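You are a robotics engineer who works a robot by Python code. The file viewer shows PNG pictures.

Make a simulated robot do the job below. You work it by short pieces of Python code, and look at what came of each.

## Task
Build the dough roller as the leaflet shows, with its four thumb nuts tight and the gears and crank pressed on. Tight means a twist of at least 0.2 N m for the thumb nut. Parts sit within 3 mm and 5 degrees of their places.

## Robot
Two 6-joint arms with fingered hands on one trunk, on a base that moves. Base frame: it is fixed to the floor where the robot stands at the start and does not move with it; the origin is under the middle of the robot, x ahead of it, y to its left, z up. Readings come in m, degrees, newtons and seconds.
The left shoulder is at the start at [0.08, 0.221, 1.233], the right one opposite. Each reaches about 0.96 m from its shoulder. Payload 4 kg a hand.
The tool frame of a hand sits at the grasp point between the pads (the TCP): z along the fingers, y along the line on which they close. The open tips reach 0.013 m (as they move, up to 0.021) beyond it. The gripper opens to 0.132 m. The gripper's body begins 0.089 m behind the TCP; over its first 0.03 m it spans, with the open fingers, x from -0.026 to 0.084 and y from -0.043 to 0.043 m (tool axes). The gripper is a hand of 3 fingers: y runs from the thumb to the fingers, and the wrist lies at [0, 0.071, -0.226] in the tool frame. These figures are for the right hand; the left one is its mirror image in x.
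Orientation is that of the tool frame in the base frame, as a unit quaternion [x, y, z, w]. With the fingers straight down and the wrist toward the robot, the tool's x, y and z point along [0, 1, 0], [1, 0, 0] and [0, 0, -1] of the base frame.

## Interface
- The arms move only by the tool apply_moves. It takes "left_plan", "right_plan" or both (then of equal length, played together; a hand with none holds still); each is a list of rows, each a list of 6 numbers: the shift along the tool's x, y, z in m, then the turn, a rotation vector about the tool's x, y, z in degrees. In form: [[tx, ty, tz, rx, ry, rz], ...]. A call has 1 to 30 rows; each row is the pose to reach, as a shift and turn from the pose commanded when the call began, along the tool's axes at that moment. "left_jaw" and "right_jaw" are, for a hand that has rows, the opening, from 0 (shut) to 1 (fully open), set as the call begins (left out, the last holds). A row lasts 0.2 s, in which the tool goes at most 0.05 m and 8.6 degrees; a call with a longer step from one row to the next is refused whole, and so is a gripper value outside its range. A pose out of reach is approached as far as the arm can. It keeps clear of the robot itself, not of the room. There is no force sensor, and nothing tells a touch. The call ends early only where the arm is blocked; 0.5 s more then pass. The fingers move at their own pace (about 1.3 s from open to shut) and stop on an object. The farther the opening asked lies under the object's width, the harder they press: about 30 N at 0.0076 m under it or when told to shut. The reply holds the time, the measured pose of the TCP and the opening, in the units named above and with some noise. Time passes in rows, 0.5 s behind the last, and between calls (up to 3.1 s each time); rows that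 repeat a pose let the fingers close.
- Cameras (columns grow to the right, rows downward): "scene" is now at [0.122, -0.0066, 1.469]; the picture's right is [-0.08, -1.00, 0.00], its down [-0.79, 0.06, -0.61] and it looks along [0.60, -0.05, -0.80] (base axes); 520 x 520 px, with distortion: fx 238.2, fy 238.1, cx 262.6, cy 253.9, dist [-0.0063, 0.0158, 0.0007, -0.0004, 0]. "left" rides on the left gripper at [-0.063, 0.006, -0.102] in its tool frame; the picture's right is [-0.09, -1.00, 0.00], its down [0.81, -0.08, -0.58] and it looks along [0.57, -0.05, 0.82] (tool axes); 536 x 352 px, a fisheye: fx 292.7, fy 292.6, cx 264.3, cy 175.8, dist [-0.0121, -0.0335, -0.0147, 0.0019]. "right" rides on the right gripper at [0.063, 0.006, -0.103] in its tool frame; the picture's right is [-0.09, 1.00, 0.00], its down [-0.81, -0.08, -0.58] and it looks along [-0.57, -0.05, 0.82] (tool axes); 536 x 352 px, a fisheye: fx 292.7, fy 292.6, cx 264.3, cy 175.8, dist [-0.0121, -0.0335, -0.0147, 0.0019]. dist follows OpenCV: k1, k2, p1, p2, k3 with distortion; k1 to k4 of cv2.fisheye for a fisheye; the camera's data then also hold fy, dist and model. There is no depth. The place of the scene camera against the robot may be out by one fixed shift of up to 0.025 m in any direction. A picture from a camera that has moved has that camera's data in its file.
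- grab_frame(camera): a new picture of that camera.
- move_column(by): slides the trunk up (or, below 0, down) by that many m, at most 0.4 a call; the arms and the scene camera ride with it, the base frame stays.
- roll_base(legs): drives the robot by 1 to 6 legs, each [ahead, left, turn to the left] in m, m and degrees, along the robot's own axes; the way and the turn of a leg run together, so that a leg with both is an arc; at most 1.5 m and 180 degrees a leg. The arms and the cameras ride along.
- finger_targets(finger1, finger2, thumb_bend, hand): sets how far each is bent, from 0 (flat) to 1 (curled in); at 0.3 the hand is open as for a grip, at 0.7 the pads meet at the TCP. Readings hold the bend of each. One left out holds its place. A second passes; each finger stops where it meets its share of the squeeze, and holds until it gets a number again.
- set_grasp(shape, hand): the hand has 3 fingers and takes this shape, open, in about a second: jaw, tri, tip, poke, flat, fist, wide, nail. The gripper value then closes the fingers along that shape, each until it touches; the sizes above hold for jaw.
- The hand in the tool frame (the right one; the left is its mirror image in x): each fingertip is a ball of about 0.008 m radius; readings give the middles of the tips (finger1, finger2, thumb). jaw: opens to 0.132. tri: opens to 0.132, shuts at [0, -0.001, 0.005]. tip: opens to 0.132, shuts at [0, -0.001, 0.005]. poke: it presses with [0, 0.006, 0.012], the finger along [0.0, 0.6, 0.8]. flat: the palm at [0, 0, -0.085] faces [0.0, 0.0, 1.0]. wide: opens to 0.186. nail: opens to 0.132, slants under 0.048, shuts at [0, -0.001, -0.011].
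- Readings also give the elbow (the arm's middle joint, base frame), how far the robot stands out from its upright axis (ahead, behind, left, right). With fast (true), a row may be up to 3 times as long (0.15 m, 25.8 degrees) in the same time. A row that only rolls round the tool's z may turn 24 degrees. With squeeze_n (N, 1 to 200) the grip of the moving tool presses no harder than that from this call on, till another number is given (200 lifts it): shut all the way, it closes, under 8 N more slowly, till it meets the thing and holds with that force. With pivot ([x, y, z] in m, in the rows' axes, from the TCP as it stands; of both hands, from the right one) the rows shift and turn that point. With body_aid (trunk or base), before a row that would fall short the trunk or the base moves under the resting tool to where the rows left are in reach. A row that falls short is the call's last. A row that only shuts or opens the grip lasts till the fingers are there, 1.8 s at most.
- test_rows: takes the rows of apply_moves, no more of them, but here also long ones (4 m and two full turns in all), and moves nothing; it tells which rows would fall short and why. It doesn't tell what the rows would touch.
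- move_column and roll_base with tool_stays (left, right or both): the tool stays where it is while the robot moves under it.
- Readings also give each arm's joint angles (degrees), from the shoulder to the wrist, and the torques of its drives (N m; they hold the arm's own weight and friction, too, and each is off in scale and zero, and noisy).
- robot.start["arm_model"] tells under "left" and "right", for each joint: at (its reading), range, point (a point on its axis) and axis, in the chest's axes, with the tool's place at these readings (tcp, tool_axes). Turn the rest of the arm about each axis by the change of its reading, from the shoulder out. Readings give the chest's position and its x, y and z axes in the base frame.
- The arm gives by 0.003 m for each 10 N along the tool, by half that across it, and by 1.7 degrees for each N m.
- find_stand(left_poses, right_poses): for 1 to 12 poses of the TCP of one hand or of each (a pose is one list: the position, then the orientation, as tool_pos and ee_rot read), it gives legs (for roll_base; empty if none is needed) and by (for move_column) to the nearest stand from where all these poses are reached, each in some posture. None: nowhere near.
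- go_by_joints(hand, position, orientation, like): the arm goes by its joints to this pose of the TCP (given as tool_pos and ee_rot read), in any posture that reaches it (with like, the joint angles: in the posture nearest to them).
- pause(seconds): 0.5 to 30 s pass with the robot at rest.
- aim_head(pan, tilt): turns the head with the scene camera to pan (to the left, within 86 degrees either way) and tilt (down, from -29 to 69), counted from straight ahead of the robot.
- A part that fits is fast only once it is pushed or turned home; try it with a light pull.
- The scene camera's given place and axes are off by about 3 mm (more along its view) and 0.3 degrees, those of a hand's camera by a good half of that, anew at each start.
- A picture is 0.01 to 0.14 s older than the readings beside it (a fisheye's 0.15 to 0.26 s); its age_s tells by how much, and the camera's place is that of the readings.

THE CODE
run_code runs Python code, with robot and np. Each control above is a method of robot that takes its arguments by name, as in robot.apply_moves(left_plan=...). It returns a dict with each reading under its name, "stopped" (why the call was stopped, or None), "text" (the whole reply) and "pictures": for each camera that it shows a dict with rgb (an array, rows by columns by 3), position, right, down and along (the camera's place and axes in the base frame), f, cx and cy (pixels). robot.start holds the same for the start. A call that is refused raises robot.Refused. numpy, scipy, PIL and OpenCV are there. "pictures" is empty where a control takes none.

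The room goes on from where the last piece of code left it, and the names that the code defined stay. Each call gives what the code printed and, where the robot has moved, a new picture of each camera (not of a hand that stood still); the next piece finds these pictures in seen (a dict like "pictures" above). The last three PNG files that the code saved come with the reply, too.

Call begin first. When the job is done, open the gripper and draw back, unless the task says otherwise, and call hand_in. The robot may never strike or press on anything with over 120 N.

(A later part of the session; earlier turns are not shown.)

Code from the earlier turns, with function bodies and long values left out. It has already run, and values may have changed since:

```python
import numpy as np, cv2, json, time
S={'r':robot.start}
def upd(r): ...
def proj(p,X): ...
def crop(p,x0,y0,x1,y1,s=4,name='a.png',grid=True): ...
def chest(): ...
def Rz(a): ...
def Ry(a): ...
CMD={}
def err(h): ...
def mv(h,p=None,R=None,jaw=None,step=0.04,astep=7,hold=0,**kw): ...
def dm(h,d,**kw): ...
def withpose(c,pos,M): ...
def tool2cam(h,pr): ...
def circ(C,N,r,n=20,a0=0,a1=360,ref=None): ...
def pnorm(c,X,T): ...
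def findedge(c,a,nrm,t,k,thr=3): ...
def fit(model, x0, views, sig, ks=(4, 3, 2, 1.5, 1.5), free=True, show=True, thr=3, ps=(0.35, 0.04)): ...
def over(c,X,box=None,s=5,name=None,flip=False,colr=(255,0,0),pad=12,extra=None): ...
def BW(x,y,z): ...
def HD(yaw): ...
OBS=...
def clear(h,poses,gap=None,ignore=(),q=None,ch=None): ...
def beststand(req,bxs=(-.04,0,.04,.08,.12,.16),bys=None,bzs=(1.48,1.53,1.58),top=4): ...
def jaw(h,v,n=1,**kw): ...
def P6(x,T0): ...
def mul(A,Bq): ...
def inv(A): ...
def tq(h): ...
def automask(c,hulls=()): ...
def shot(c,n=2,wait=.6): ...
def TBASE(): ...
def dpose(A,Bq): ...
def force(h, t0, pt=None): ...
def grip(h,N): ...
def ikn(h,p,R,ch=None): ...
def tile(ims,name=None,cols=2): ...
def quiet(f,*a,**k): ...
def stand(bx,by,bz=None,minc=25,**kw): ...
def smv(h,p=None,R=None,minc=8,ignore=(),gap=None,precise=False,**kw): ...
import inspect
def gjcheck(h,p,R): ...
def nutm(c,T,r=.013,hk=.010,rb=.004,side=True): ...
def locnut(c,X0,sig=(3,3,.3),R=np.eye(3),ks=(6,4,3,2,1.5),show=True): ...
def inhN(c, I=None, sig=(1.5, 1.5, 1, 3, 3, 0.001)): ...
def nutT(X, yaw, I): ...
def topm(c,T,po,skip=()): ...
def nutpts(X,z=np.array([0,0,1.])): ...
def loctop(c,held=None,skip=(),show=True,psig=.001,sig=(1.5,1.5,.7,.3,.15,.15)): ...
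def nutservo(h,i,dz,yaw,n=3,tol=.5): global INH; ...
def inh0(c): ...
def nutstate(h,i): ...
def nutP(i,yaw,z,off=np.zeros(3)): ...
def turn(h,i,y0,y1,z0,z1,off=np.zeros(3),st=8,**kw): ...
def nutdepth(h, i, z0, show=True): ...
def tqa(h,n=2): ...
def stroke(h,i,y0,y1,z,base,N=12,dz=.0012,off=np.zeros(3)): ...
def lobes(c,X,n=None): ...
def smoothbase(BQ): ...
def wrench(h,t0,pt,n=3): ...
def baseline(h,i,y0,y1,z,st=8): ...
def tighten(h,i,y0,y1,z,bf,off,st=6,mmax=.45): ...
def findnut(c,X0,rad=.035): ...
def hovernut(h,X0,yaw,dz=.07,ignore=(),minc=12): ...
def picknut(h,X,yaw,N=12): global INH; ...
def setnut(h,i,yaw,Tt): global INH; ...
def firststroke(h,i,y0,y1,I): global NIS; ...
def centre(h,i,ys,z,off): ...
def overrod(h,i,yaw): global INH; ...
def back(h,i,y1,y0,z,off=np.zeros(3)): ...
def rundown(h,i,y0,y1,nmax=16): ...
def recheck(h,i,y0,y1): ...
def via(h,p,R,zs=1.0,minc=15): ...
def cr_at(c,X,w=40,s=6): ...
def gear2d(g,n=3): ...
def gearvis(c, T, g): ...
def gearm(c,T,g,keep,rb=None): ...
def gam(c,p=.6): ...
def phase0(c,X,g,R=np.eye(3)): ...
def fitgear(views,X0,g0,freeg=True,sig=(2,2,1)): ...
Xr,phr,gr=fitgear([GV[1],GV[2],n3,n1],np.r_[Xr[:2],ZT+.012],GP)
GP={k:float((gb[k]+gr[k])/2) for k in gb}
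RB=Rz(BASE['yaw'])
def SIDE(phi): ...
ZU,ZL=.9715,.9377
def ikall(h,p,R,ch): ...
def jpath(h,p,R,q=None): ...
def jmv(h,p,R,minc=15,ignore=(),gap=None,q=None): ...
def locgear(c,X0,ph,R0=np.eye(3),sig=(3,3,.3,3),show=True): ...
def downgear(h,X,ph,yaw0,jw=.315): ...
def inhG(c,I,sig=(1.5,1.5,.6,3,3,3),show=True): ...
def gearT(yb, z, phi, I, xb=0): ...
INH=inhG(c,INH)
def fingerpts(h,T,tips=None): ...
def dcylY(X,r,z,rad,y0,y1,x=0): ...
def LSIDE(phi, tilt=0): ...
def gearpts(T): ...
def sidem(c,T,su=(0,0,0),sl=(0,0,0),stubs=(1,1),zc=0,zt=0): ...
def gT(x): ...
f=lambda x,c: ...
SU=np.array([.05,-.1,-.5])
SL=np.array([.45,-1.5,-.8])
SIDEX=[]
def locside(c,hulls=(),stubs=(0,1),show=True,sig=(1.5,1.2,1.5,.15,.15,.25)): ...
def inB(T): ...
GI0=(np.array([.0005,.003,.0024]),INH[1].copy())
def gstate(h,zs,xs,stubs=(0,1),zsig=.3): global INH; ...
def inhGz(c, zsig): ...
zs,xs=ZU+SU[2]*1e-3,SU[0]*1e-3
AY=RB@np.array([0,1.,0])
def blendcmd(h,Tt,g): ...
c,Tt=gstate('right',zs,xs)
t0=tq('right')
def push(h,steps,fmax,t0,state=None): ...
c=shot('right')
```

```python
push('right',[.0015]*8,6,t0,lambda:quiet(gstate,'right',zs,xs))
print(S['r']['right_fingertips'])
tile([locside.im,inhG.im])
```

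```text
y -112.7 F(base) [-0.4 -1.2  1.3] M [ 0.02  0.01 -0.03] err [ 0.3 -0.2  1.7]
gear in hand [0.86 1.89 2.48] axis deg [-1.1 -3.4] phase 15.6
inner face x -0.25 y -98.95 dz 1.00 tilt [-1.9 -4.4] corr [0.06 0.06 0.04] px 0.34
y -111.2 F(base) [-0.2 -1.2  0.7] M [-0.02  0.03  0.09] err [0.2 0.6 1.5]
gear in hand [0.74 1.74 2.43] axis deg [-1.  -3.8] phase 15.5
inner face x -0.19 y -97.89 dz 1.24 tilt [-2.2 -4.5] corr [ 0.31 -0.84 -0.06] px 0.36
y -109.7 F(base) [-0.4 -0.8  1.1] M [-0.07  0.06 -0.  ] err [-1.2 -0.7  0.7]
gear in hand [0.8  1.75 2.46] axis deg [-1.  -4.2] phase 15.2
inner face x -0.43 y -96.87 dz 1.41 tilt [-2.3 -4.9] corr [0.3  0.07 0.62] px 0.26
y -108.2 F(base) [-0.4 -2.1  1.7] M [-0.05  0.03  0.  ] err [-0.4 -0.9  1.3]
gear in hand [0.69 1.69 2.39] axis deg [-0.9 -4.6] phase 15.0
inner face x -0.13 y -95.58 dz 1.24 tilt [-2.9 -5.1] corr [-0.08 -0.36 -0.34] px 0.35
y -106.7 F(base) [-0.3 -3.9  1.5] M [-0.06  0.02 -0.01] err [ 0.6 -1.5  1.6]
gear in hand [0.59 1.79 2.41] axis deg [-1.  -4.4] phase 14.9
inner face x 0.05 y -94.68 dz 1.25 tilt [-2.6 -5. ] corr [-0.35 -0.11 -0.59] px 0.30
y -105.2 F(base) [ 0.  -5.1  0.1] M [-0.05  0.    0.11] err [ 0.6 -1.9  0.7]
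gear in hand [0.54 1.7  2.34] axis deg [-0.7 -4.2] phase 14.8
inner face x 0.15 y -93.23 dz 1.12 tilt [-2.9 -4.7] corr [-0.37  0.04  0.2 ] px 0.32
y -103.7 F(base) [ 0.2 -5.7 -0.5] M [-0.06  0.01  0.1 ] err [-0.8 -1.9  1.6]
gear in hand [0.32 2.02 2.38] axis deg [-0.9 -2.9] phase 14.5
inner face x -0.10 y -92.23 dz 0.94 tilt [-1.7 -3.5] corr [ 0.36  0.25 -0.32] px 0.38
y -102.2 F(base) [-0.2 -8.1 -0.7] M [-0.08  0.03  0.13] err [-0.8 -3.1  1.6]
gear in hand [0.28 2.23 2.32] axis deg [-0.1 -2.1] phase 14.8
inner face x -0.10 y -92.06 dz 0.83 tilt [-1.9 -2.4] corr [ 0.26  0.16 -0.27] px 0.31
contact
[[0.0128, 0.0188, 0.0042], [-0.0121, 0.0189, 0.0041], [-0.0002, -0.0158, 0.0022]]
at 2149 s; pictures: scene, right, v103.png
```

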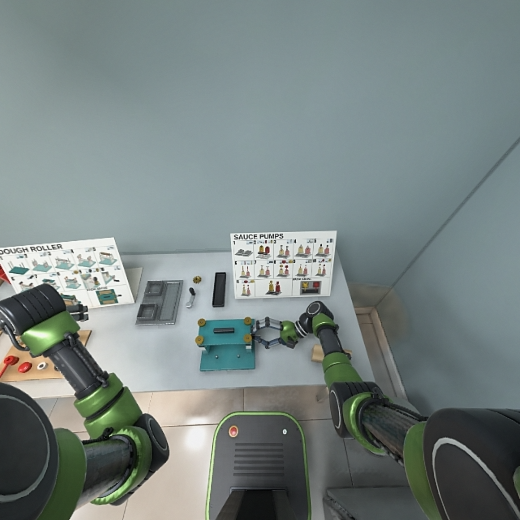

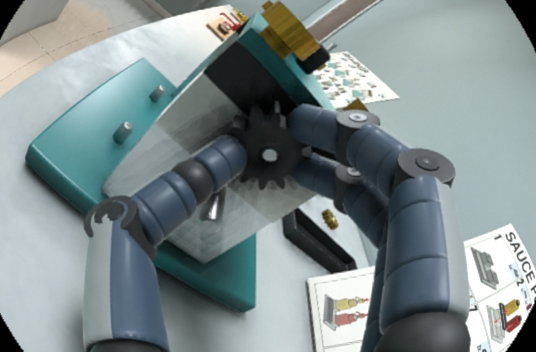

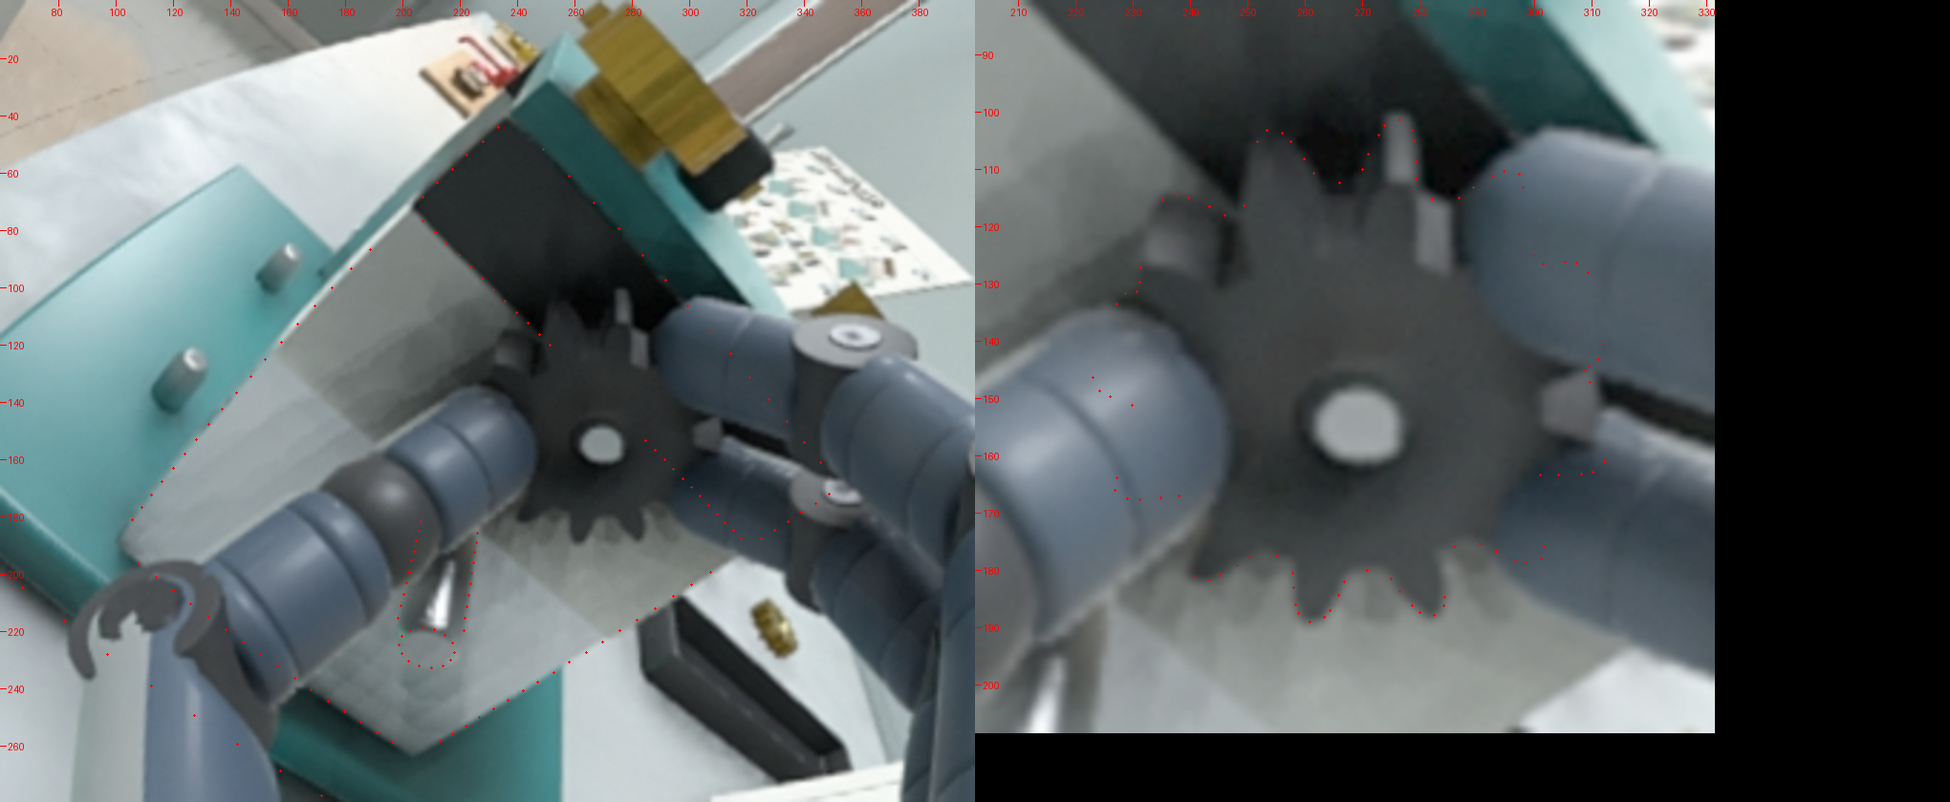

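```python
def st2():
    quiet(gstate,'right',zs,xs)
push('right',[.0012]*4,13,t0,st2)
print(S['r']['right_fingertips'])
c=shot('right'); I=inhGz(c,2.)
tile([locside.im,inhG.im])
```

```text
y -101.0 F(base) [-0.4 -9.5 -0.6] M [-0.12  0.01  0.1 ] err [-0.5 -5.9  0.4]
gear in hand [0.25 2.4  2.31] axis deg [ 0.6 -1.9] phase 14.8
inner face x 0.02 y -91.95 dz 0.70 tilt [-2.2 -1.9] corr [0.12 0.98 0.18] px 0.30
y -99.8 F(base) [ -0.4 -11.5  -0.5] M [-0.08  0.    0.14] err [-0.5 -6.9  0.4]
gear in hand [0.18 2.38 2.33] axis deg [ 0.6 -1.8] phase 14.8
inner face x 0.15 y -91.67 dz 0.59 tilt [-2.3 -1.7] corr [0.73 0.33 0.05] px 0.26
y -98.6 F(base) [  0.1 -12.3  -2.2] M [-0.03 -0.04  0.14] err [-0.4 -7.9  0.6]
gear in hand [0.12 2.05 2.29] axis deg [ 1.1 -1.7] phase 14.9
inner face x 0.21 y -91.47 dz 0.53 tilt [-2.7 -1.3] corr [0.73 0.35 0.07] px 0.28
y -97.4 F(base) [ -1.9 -14.1  -0.6] M [-0.1   0.04  0.06] err [-0.2 -7.2  1.2]
gear in hand [0.1  2.13 2.32] axis deg [ 1.1 -2.1] phase 14.6
inner face x 0.42 y -91.18 dz 0.45 tilt [-2.8 -1.7] corr [ 0.72 -0.48 -0.26] px 0.28
contact
[[0.0128, 0.0188, 0.0042], [-0.0121, 0.0193, 0.0054], [-0.0002, -0.0158, 0.0022]]
gear in hand [0.53 2.04 1.38] axis deg [ 0.4 -1.6] phase 14.7
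at 2154 s; pictures: scene, v104.png
```

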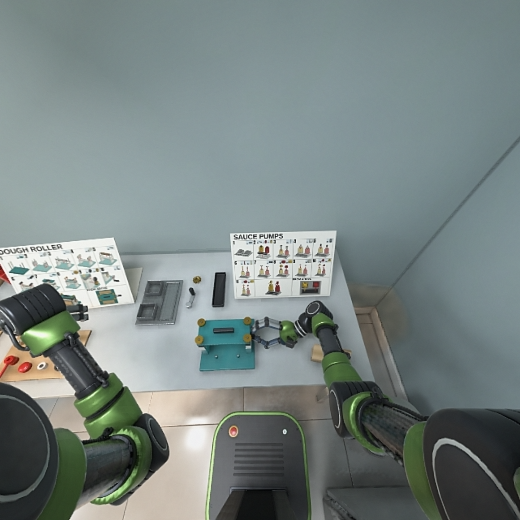

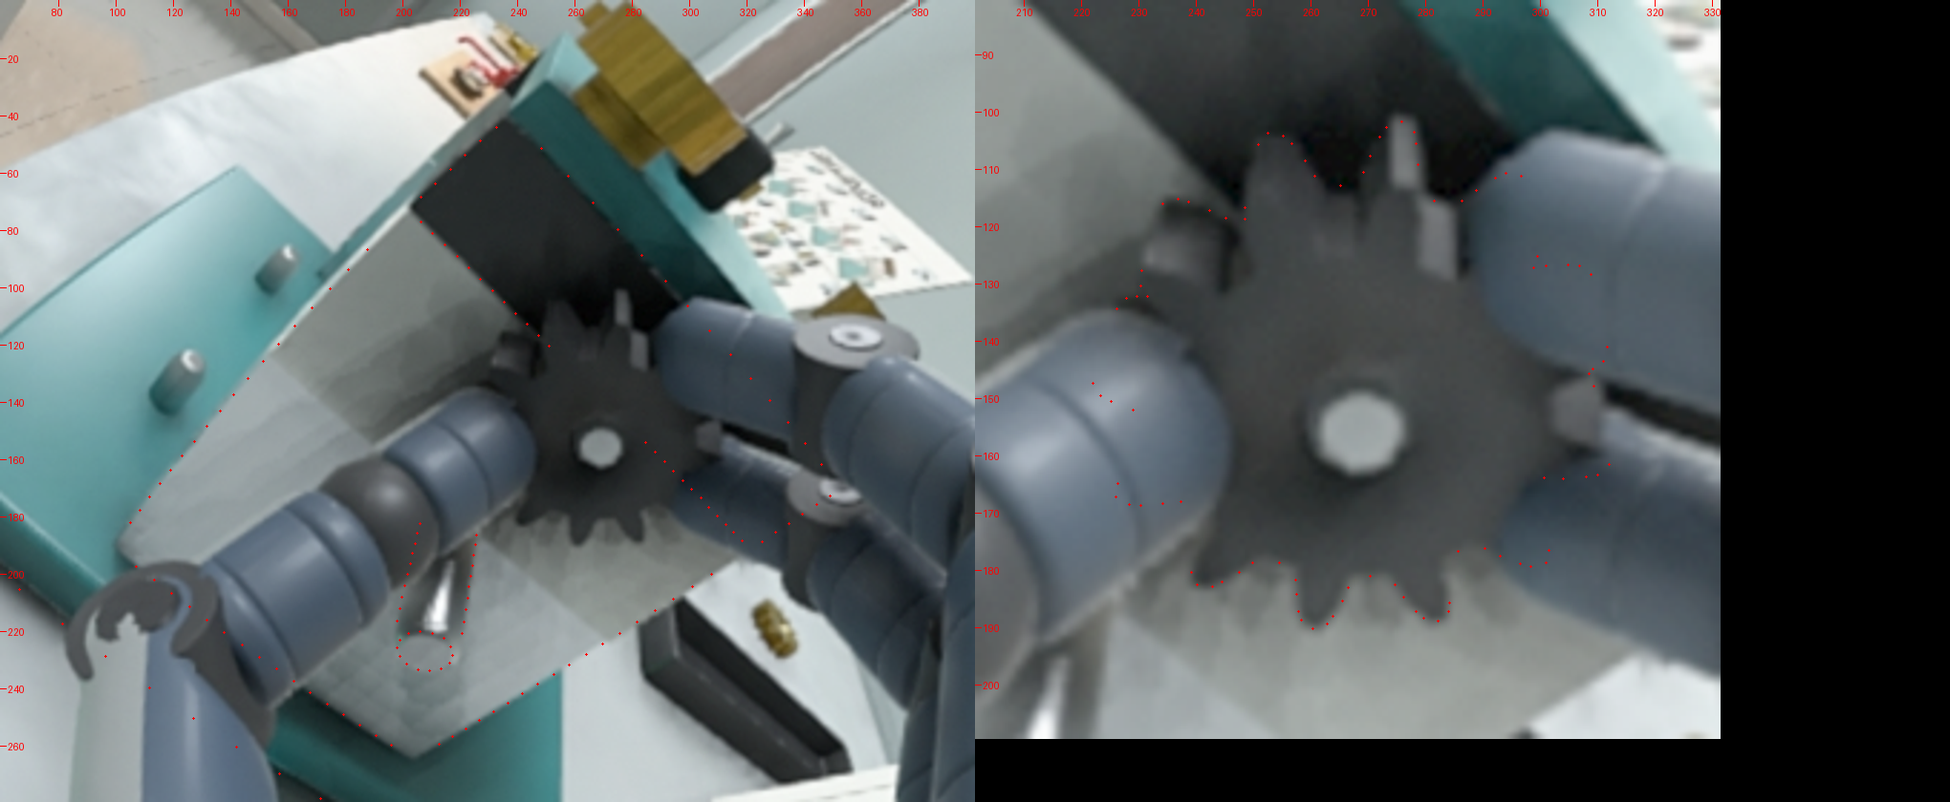

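```python
def stubproud(c,I,r=.0031):
    # how far the stub's end stands out of the gear's outer face (mm)
    G=mul(c['T'],I); g=cv2.GaussianBlur(c['rgb'].astype(np.float32),(0,0),.6).mean(2); best=[]
    def samp(P): a=proj(c,P).astype(np.float32); return cv2.remap(g,a[None,:,0],a[None,:,1],cv2.INTER_LINEAR)[0]
    for d in np.arange(-4,5,.1):
        C=G[0]+G[1][:,2]*d*1e-3; best.append((float((samp(circ(C,G[1][:,2],r-.0004,24)[0])-samp(circ(C,G[1][:,2],r+.0004,24)[0])).mean()),round(d,1)))
    return max(best)[1]
print('proud',stubproud(c,I))
for s in (-.004,-.004,-.002,-.002,-.0015,-.0015):
    dm('right',AY*s,step=.004); F=RB.T@force('right',t0)[:3]; c=shot('right'); I=quiet(inhGz,c,2.); Tt=locside(c,[gearpts(mul(c['T'],I))],show=False)
    print('y %.1f'%(inB(CMD['right'])[1]*1e3),np.round(F,1),'proud',stubproud(c,I),'outer face y %.1f'%(inB(mul(Tt,I))[1]*1e3))
    if F[1]>3.5: break
tile([locside.im,inhG.im])
```

```text
proud 1.3
gear in hand [0.63 1.89 1.81] axis deg [ 0.5 -1.8] phase 14.9
y -101.4 [ 0.1 -7.2 -0.1] proud 1.2 outer face y -104.0
gear in hand [0.74 1.58 2.48] axis deg [ 0.6 -2. ] phase 14.8
y -105.4 [-1.  -2.2 -0.5] proud 1.2 outer face y -104.1
gear in hand [0.65 1.43 3.5 ] axis deg [ 0.5 -0.8] phase 15.0
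y -107.4 [ 0.2 -0.  -0.3] proud 1.3 outer face y -104.4
gear in hand [0.52 1.72 5.05] axis deg [ 0.2 -0.2] phase 14.9
y -109.4 [-0.6  0.4  1. ] proud 1.1 outer face y -104.6
gear in hand [0.07 2.31 3.09] axis deg [ 1.4 -1.7] phase 14.2
y -110.9 [0.1 1.4 1.6] proud -2.8 outer face y -107.8
gear in hand [0.12 2.6  1.43] axis deg [ 1.8 -1.9] phase 15.0
y -112.4 [-0.3  1.3  1. ] proud -4.0 outer face y -111.2
at 2162 s; pictures: scene, right, left, v105.png
```

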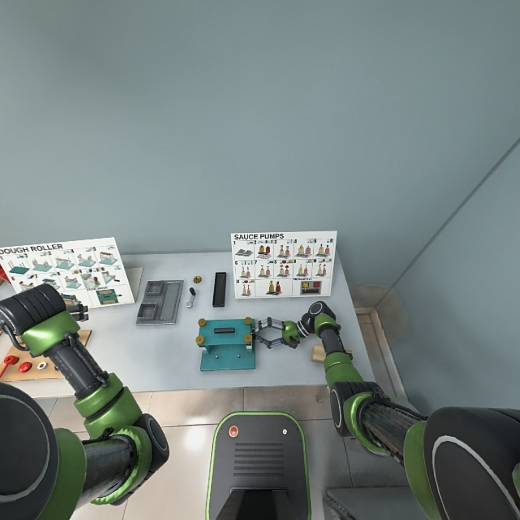

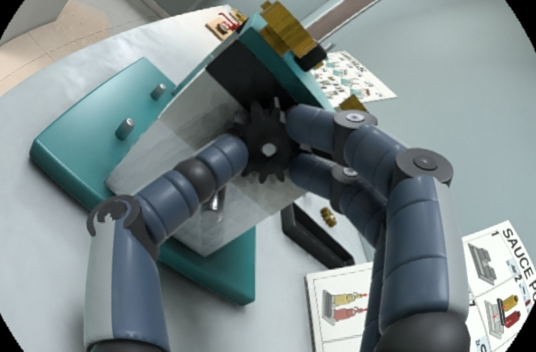

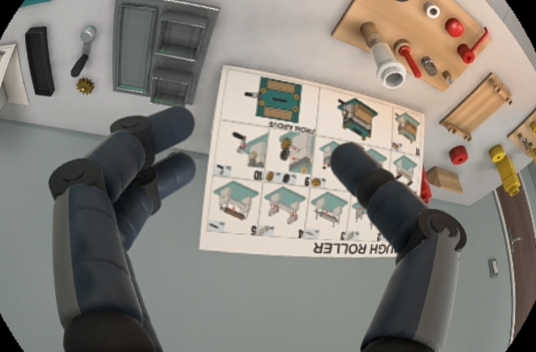

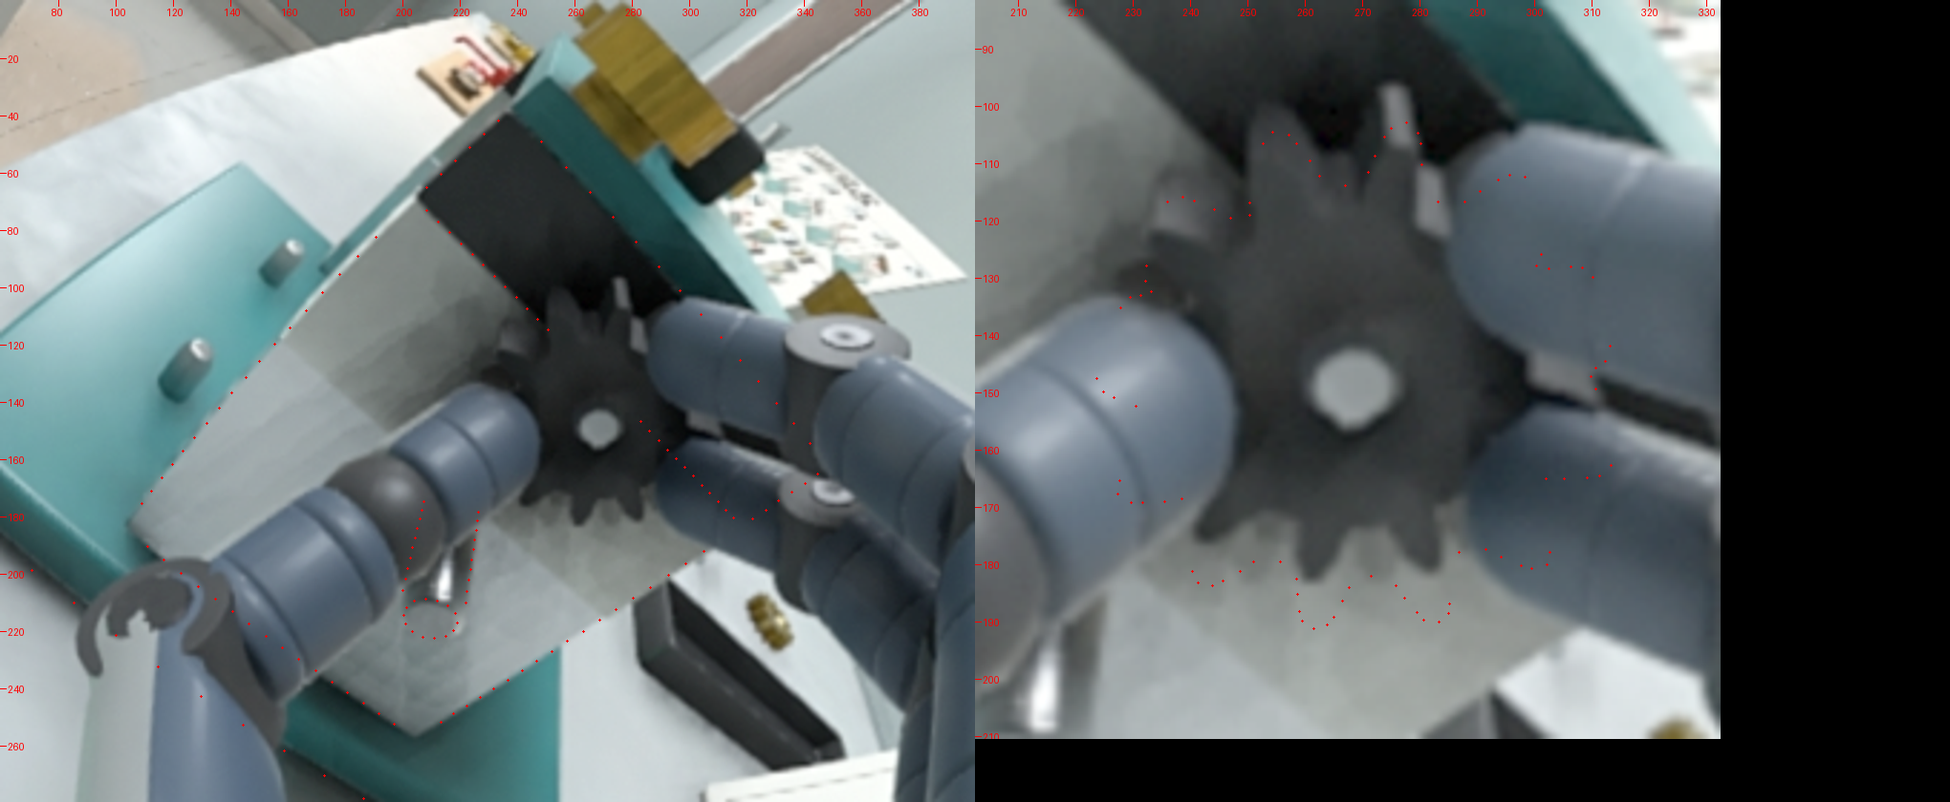

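```python
jaw('right',.31)
def GT(yb,z,x,ph): return (BW(x,yb,z),RB@np.stack([[1.,0,0],[0,0,1.],[0,-1.,0]],1)@Rz(ph))   # gear on a shaft: outer face, z outward
def gearon(c,yb,z,x,ph=None,hulls=(),show=True,stubs=(0,1),others=()):
    Tt=locside(c,[gearpts(GT(yb,z,x,0))]+list(hulls),stubs,show=False); v=withpose(c,*tool2cam(c['cam'],Tt)); v['T']=Tt; automask(v,list(others))
    T0=GT(yb,z,x,0)
    if ph is None:
        sc=[]
        for p_ in np.arange(0,30,2.):
            T=GT(yb,z,x,p_); X_,Tn=gearm(v,T,GP,gearvis(v,T,GP)); a,nr,t=pnorm(v,X_,Tn); v.setdefault('fl',[cv2.GaussianBlur(v['rgb'][...,i].astype(np.float32),(0,0),.5) for i in range(3)])
            e,ok,g=findedge(v,a,nr,t,1.5,3); sc.append((float((ok*np.minimum(g,30)).sum()),p_))
        ph=max(sc)[1]
    for it in range(2):
        T=GT(yb,z,x,ph); K=gearvis(v,T,GP); f=lambda u,c: gearm(c,GT(yb+u[1]*1e-3,z+u[2]*1e-3,x+u[0]*1e-3,ph+u[3]),GP,K)
        u=fit(f,[0]*4,[v],(.35,2,.35,3),ks=(3,2,1.5),free=False,show=False); im=over(gam(v),f(u,v)[0],None,6,pad=20)
        if it==0: yb+=u[1]*1e-3; ph+=u[3]
    yb+=u[1]*1e-3; ph+=u[3]; gearon.im=im; G=GT(yb,z+u[2]*1e-3,x+u[0]*1e-3,ph); gearon.G=G; gearon.v=v
    if show: print('gear outer face y %.1f phase %.1f off'%(yb*1e3,ph%30),np.round(u[[0,2]],2),'px %.2f'%fit.med,'proud',stubproud(v,mul(inv(Tt),G),.0031 if z>.95 else .0041))
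    return yb,ph,Tt
c=shot('right'); ybk,phk,Tt=gearon(c,-.104,zs,xs); tile([gearon.im]); print(dpose(Tt,CMD['right']))
```

```text
gear outer face y -104.4 phase 8.1 off [-0.21  0.61] px 0.18 proud 1.2
(array([-0.25, -0.02,  0.73]), array([-0.06,  0.21, -0.59]))
at 2163 s; pictures: scene, right, v106.png
```

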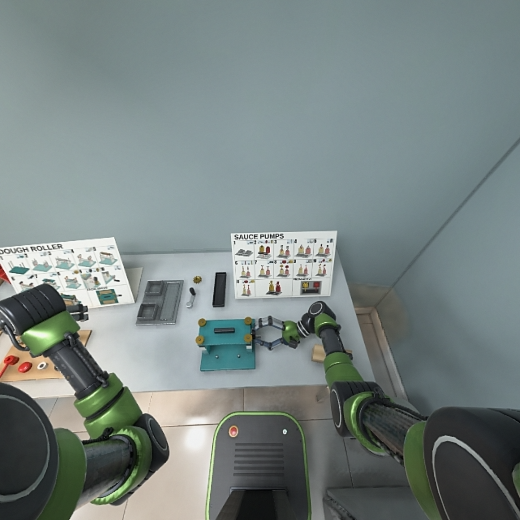

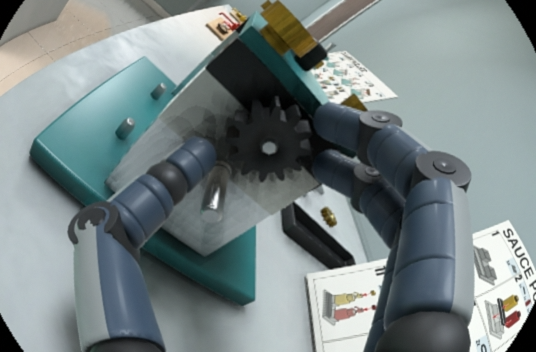

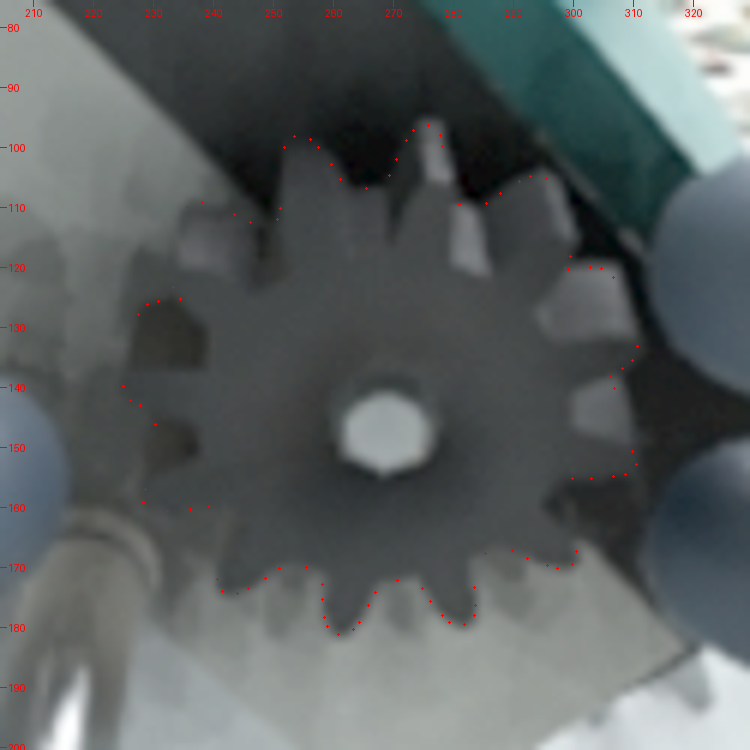

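```python
CMD['right']=Tt
I=(np.array([0.0003,.0015,0.0]),np.diag([1.,-1,-1]))
jaw('right',.29)
T=gearT(ybk,zs+.0003,54,I,xs); mv('right',T[0]-AY*.003,T[1],step=.004); t0=tq('right')
push('right',[.0015,.0015],3,t0)
t0=tq('right'); grip('right',15)
for s in [0]+[-.001]*8:
    if s: dm('right',AY*s,step=.004)
    F=RB.T@force('right',t0)[:3]; c=shot('right'); print('y %.1f'%(inB(CMD['right'])[1]*1e3),np.round(F,1),end=' '); yb_,ph_,Tt=gearon(c,ybk,zs,xs,phk)
    if F[1]>5 or yb_<ybk-.002: break
tile([gearon.im])
```

```text
y -105.9 F(base) [-0.5  0.1 -0.4] M [-0.01 -0.01  0.07] err [-0.5 -0.6  0.9]
y -104.4 F(base) [ 0.4  0.  -0.8] M [-0.03 -0.05  0.13] err [ 0.6 -0.7 -0.3]
gap 0.0176 [[0.0122, 0.0229, 0.008], [-0.0125, 0.0209, 0.0074], [-0.0003, -0.0258, 0.0059]]
y -104.4 [-0.3 -1.9  1.9] gear outer face y -103.9 phase 8.5 off [0.2  0.52] px 0.15 proud 1.3
y -105.4 [-0.6 -2.9  3.4] gear outer face y -104.0 phase 9.0 off [0.22 0.55] px 0.14 proud 1.1
y -106.4 [ 0.3 -2.   2. ] gear outer face y -103.3 phase 9.3 off [-0.01  0.44] px 0.14 proud 1.3
y -107.4 [-0.   2.5  2.6] gear outer face y -103.1 phase 9.4 off [-0.06  0.41] px 0.14 proud 1.3
y -108.4 [-0.1  3.6  2.7] gear outer face y -103.5 phase 9.4 off [-0.1   0.38] px 0.17 proud 1.4
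y -109.4 [0.2 2.6 2.7] gear outer face y -105.0 phase 9.4 off [-0.1   0.41] px 0.17 proud 1.3
y -110.4 [-0.2  3.   2.8] gear outer face y -105.1 phase 9.4 off [-0.15  0.46] px 0.19 proud 1.3
y -111.4 [0.2 5.6 2.3] gear outer face y -105.1 phase 9.3 off [-0.11  0.46] px 0.15 proud 1.2
at 2176 s; pictures: scene, right, v107.png
```

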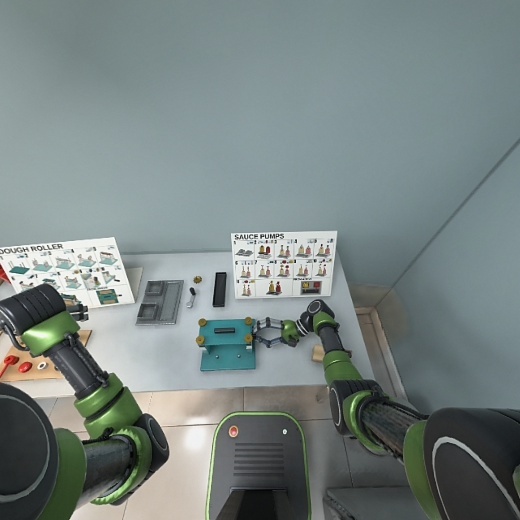

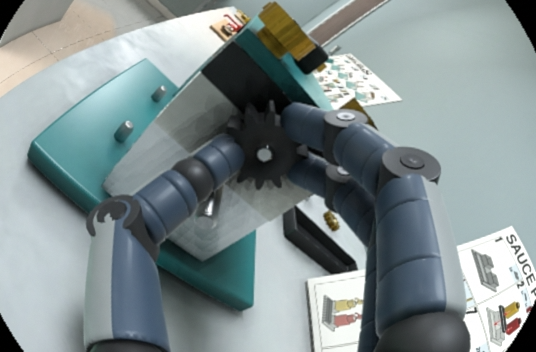

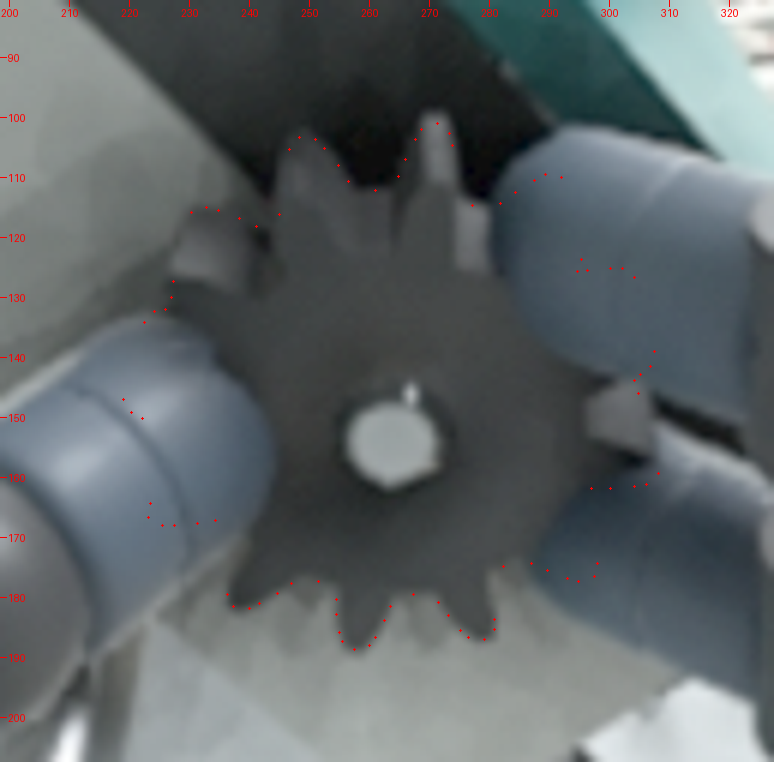

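```python
push('right',[.003,.003,.002,.002,.0015],9,t0)
dm('right',-AY*.004,step=.004); jaw('right',.31); dm('right',-AY*.035,step=.008)
c=shot('right'); ybk,phk,Tt=gearon(c,ybk,zs,xs,phk); tile([gearon.im])
OBS['gearK']=(tuple(BW(0,-.098,0)[:2]),2.2,(.019,.007),.991)
for y in (65,95,125):
    b=beststand([('right',[(Xr+[0,0,.003],HD(y)),(Xr+[0,0,.12],HD(y))])],bxs=(.15,.2,.24),bys=(-.3,-.2,-.1,0),bzs=(1.45,1.5,1.57),top=2)
    print(y,clear('right',[(Xr+[0,0,.003],HD(y))],.042,ch=(np.array(b[1:4]),np.eye(3)),ignore=('table',)))
```

```text
y -108.4 F(base) [-0.5  1.   3. ] M [ 0.01  0.02 -0.08] err [-1.   0.5  1. ]
y -105.4 F(base) [-0.8 -1.1  3.2] M [ 0.02  0.   -0.03] err [ 0.3 -0.5  1.1]
y -103.4 F(base) [-0.9 -2.6  2.9] M [ 0.03  0.07 -0.12] err [-1.  -2.8  1.8]
y -101.4 F(base) [-1.3 -5.5  2.8] M [ 0.03  0.03 -0.06] err [-0.9 -4.9  1.6]
y -99.9 F(base) [ 0.1 -8.3  1.4] M [-0.06  0.05  0.06] err [-1.1 -6.5  1.6]
gear outer face y -103.1 phase 9.0 off [-0.31  0.75] px 0.20 proud 1.2
(14, 0.2, 0, 1.5, [14, 14])
(12, 0.24, -0.1, 1.57, [19, 12])
65 [(6, 'stand'), (15, 'tray'), (48, 'crank')]
(35, 0.24, 0, 1.57, [35, 36])
(29, 0.2, 0, 1.5, [44, 29])
95 [(5, 'stand'), (11, 'tray'), (45, 'crank')]
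(44, 0.24, -0.1, 1.57, [54, 44])
(41, 0.15, -0.1, 1.5, [43, 41])
125 [(8, 'stand'), (17, 'tray'), (24, 'crank')]
at 2183 s; pictures: scene, right, v108.png
```

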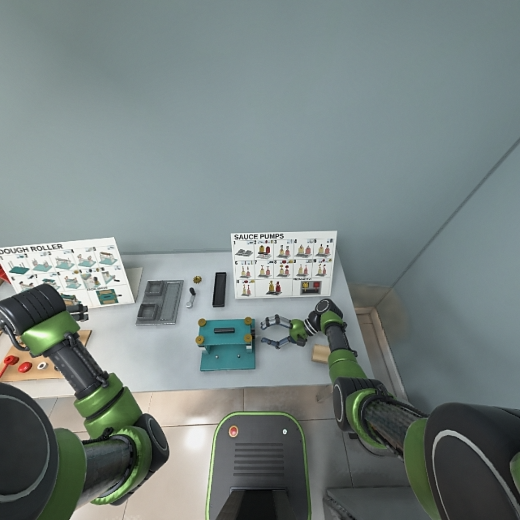

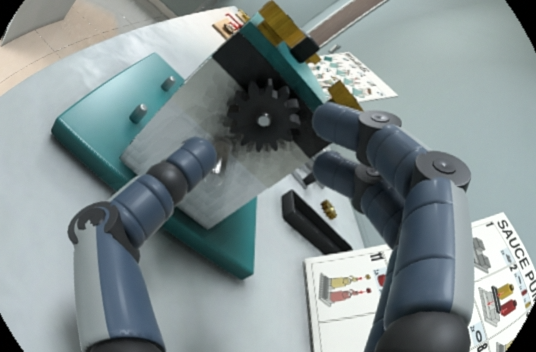

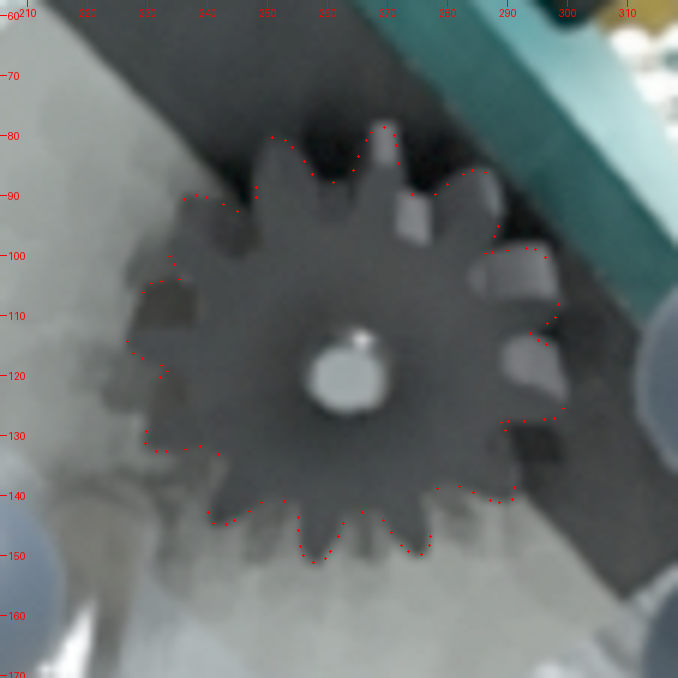

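```python
smv('right',CMD['right'][0]-AY*.03+[0,0,.02],SIDE(70),minc=10)
pn,Rn=np.array([.64,-.98,1.10]),Ry(-12)@HD(110); q,m=ikn('right',pn,Rn); jmv('right',pn,Rn,q=q)
stand(.13,-.1,1.575); stand(.21,-.1,1.53)
OBS['stand']=((.735,-.25),2,(.11,.045),.905); OBS['standR']=((.735,-.325),2,(.11,.035),.882)
smv('right',[.83,-.427,1.0],HD(125),minc=15); jaw('right',.33)
smv('right',[.83,-.427,.94],HD(125),minc=15)
c=shot('right'); X,ph=locgear(c,Xr,phr); print(X,ph); tile([locgear.im])
```

```text
ride [(174, 'pumpR'), (74, 'nut1')]
base [0.13, -0.0954, 0.2] [0.1298, -0.0984, 1.5738] [1.0, 0.0014, -0.0016] [0.533, 0.29, 0.587, 0.337]
ride [(209, 'boardRs'), (133, 'stand')]
base [0.2051, -0.097, -0.0] [0.2069, -0.0984, 1.5745] [1.0, 0.0015, 0.0004] [0.531, 0.29, 0.588, 0.335]
fit [-0.0147 -0.0123  0.0497  0.0066] 
 sd [0.1107 0.0816 0.2769 0.183 ] med px 0.11 n 101/101
[ 0.831  -0.4277  0.8717] -10.307819730827964
at 2198 s; pictures: scene, right, left, v109.png
```

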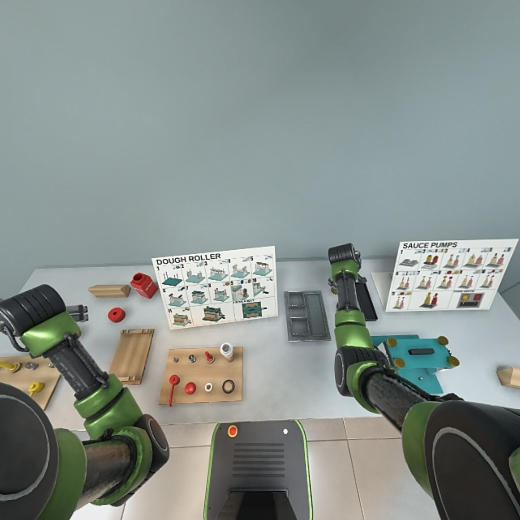

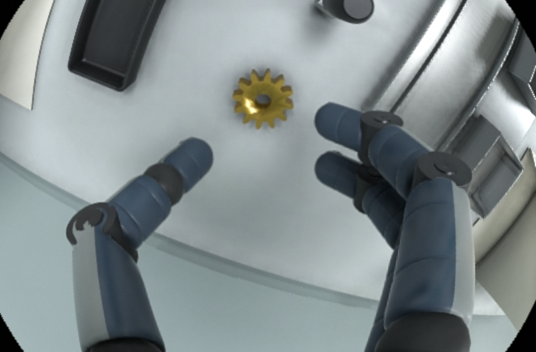

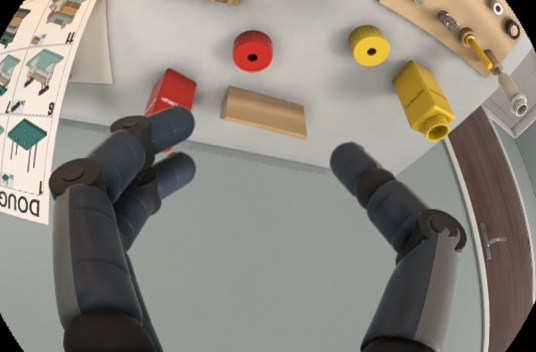

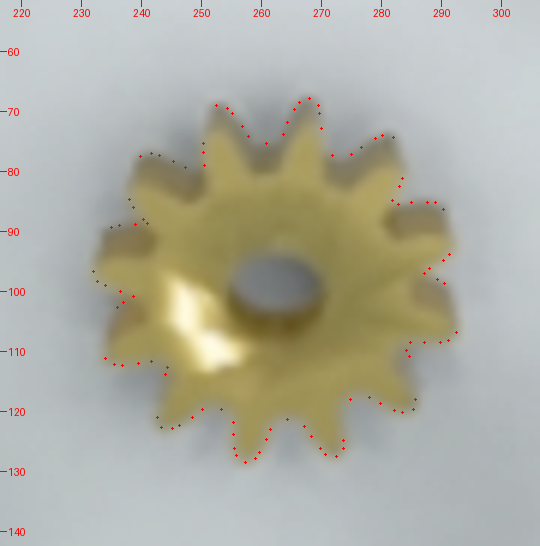

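```python
exec(inspect.getsource(downgear).replace("R=HD(yaw); GN=np.array([0,.001,0])","R=HD(yaw)@Rx(-1.8); GN=np.array([0,.002,0])"))
X,ph,yaw=downgear('right',X,ph,125,.325); im=locgear.im
dm('right',[0,0,.001],step=.004)
grip('right',12); c=shot('right'); I0=inhG(c,mul(inv(c['T']),(X,Rz(ph)))); im0=inhG.im
dm('right',[0,0,.02],step=.006); c=shot('right'); INH=inhG(c,I0); print(S['r']['right_fingertips']); tile([im,im0,inhG.im],cols=3)
```

```text
z 0.8768 err [-0.6 -0.2  0. ] F [ 0.5 -0.9 -1.1] [0.08 0.04 0.01]
z 0.8753 err [-1.6 -0.5  1.7] F [ 0.1 -0.7 -0.4] [0.09 0.02 0.03]
z 0.8743 err [-1.2 -1.1  0.5] F [ 0.1 -1.1  0.5] [ 0.11  0.   -0.02]
z 0.8733 err [-0.7 -0.9  1.1] F [ 1.  -1.1  2.4] [ 0.06  0.1  -0.  ]
contact
fit [-0.0725 -0.0467  0.157  -0.0073] 
 sd [0.1215 0.0845 0.2287 0.149 ] med px 0.14 n 83/89
gear in tool [-1.1  2.5  3. ] tcp over table 0.0153 [[0.0121, 0.0291, 0.0048], [-0.0124, 0.0297, 0.0045], [-0.0004, -0.0298, 0.0039]]
gap 0.0284 [[0.0118, 0.0212, 0.0056], [-0.0119, 0.0225, 0.0045], [0.0003, -0.0224, 0.0044]]
fit [ 0.0039 -0.017   0.0407  0.0209  0.1526  0.0514] 
 sd [0.1569 0.1219 0.2861 0.9076 0.8471 0.3315] med px 0.09 n 58/90
gear in hand [0.37 1.9  2.62] axis deg [0.4 1.7] phase 14.8
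fit [-0.0079 -0.0043 -0.0478  0.0865 -0.2722 -0.0295] 
 sd [0.1676 0.1272 0.2849 0.8959 0.9053 0.3178] med px 0.11 n 60/95
gear in hand [0.59 2.18 2.85] axis deg [2.1 2.4] phase 14.4
[[0.0123, 0.0212, 0.0059], [-0.0119, 0.0225, 0.0045], [-0.0004, -0.0227, 0.0043]]
at 2212 s; pictures: scene, right, v110.png
```

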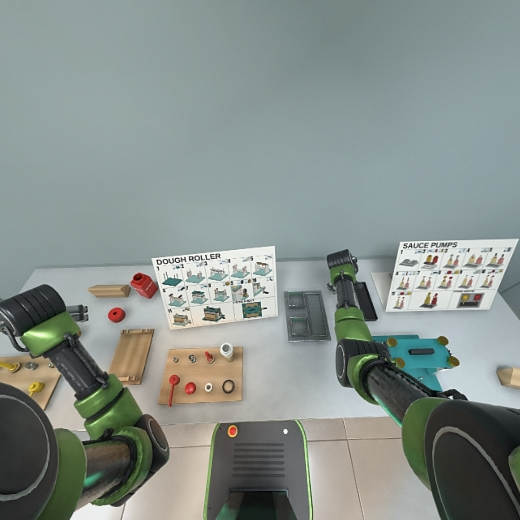

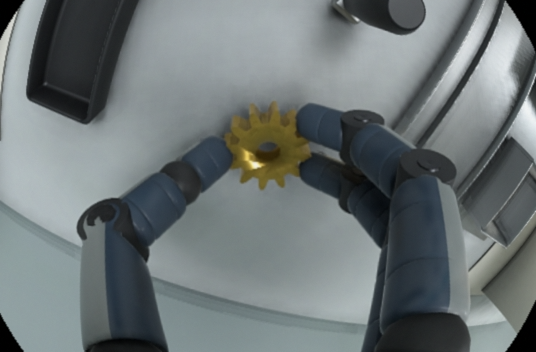

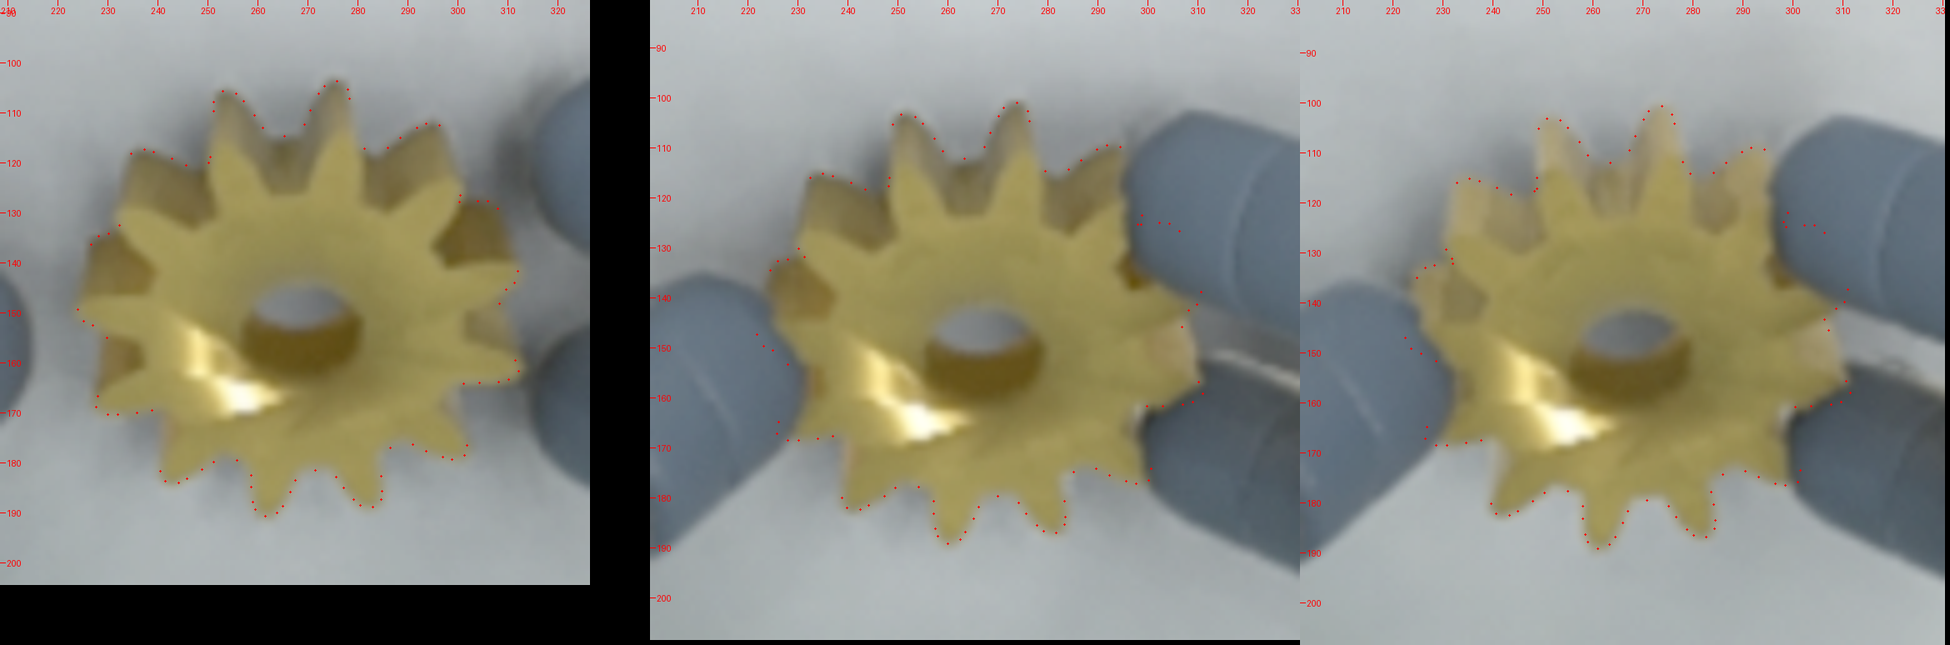

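```python
GI0=(np.array([.0005,.002,.0028]),INH[1].copy())
upd(robot.pause(seconds=6)); c2=shot('right'); I2=inhG(c2,INH); print(np.abs(c2['rgb'][110:190,230:300].astype(float)-c['rgb'][110:190,230:300]).mean())
assert abs(I2[0][2]-INH[0][2])<.0006
smv('right',CMD['right'][0]+[0,0,.09],minc=8); smv('right',[.72,-.40,1.05],Ry(-12)@HD(112),minc=12)
stand(.1,chest()[0][1],1.575); c=shot('right'); INH=inhG(c,INH)
stand(.115,-.715,1.575); c=shot('right'); INH=inhG(c,INH)
zl,xl=ZL+SL[2]*1e-3,SL[0]*1e-3
for phi in (51,66,81,96):
    T=gearT(-.12,zl,phi,INH,xl); print(phi,round(ikn('right',*T)[1]),round(ikn('right',*gearT(-.17,zl,phi,INH,xl))[1]),clear('right',[T],.03,ignore=('roller','roller2')),dcylY(*fingerpts('right',T),.9717,.019,-.1035,-.091))
```

```text
fit [ 0.0489  0.0239 -0.0474 -0.0166  0.1582  0.0113] 
 sd [0.1689 0.133  0.2942 1.0102 0.8989 0.3642] med px 0.08 n 55/88
gear in hand [0.46 1.16 3.05] axis deg [0.4 1.1] phase 14.7
8.278690476190476
ride [(209, 'boardRs'), (113, 'nut0')]
base [0.0973, -0.0997, 0.2] [0.1011, -0.0982, 1.5735] [1.0, 0.0015, -0.0034] [0.54, 0.29, 0.588, 0.364]
fit [ 0.0798  0.0095 -0.0222 -0.0155  0.3058 -0.0002] 
 sd [0.2335 0.1043 0.2835 0.8197 0.9471 0.5026] med px 0.11 n 56/88
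gear in hand [0.43 1.12 3.06] axis deg [-0.9  1.1] phase 14.8
ride [(175, 'pumpR'), (60, 'nut1')]
base [0.113, -0.7171, -0.3] [0.1147, -0.7129, 1.5735] [1.0, -0.0022, -0.0016] [0.538, 0.29, 0.59, 0.362]
fit [ 0.0707  0.0293 -0.0948 -0.0765 -0.0864 -0.0615] 
 sd [0.2278 0.1055 0.2739 0.8235 0.9292 0.5298] med px 0.18 n 58/89
gear in hand [0.3  1.35 3.45] axis deg [0.1 1.6] phase 14.9
51 24 21 [(5, 'gearK'), (16, 'nut3'), (18, 'nut1')] 7.1
66 29 25 [(5, 'gearK'), (11, 'table'), (16, 'ramp2')] 7.1
81 36 31 [(5, 'gearK'), (7, 'table'), (11, 'ramp2')] 7.1
96 43 38 [(5, 'gearK'), (6, 'ramp2'), (7, 'table')] 7.1
at 2230 s; pictures: scene, right, left
```

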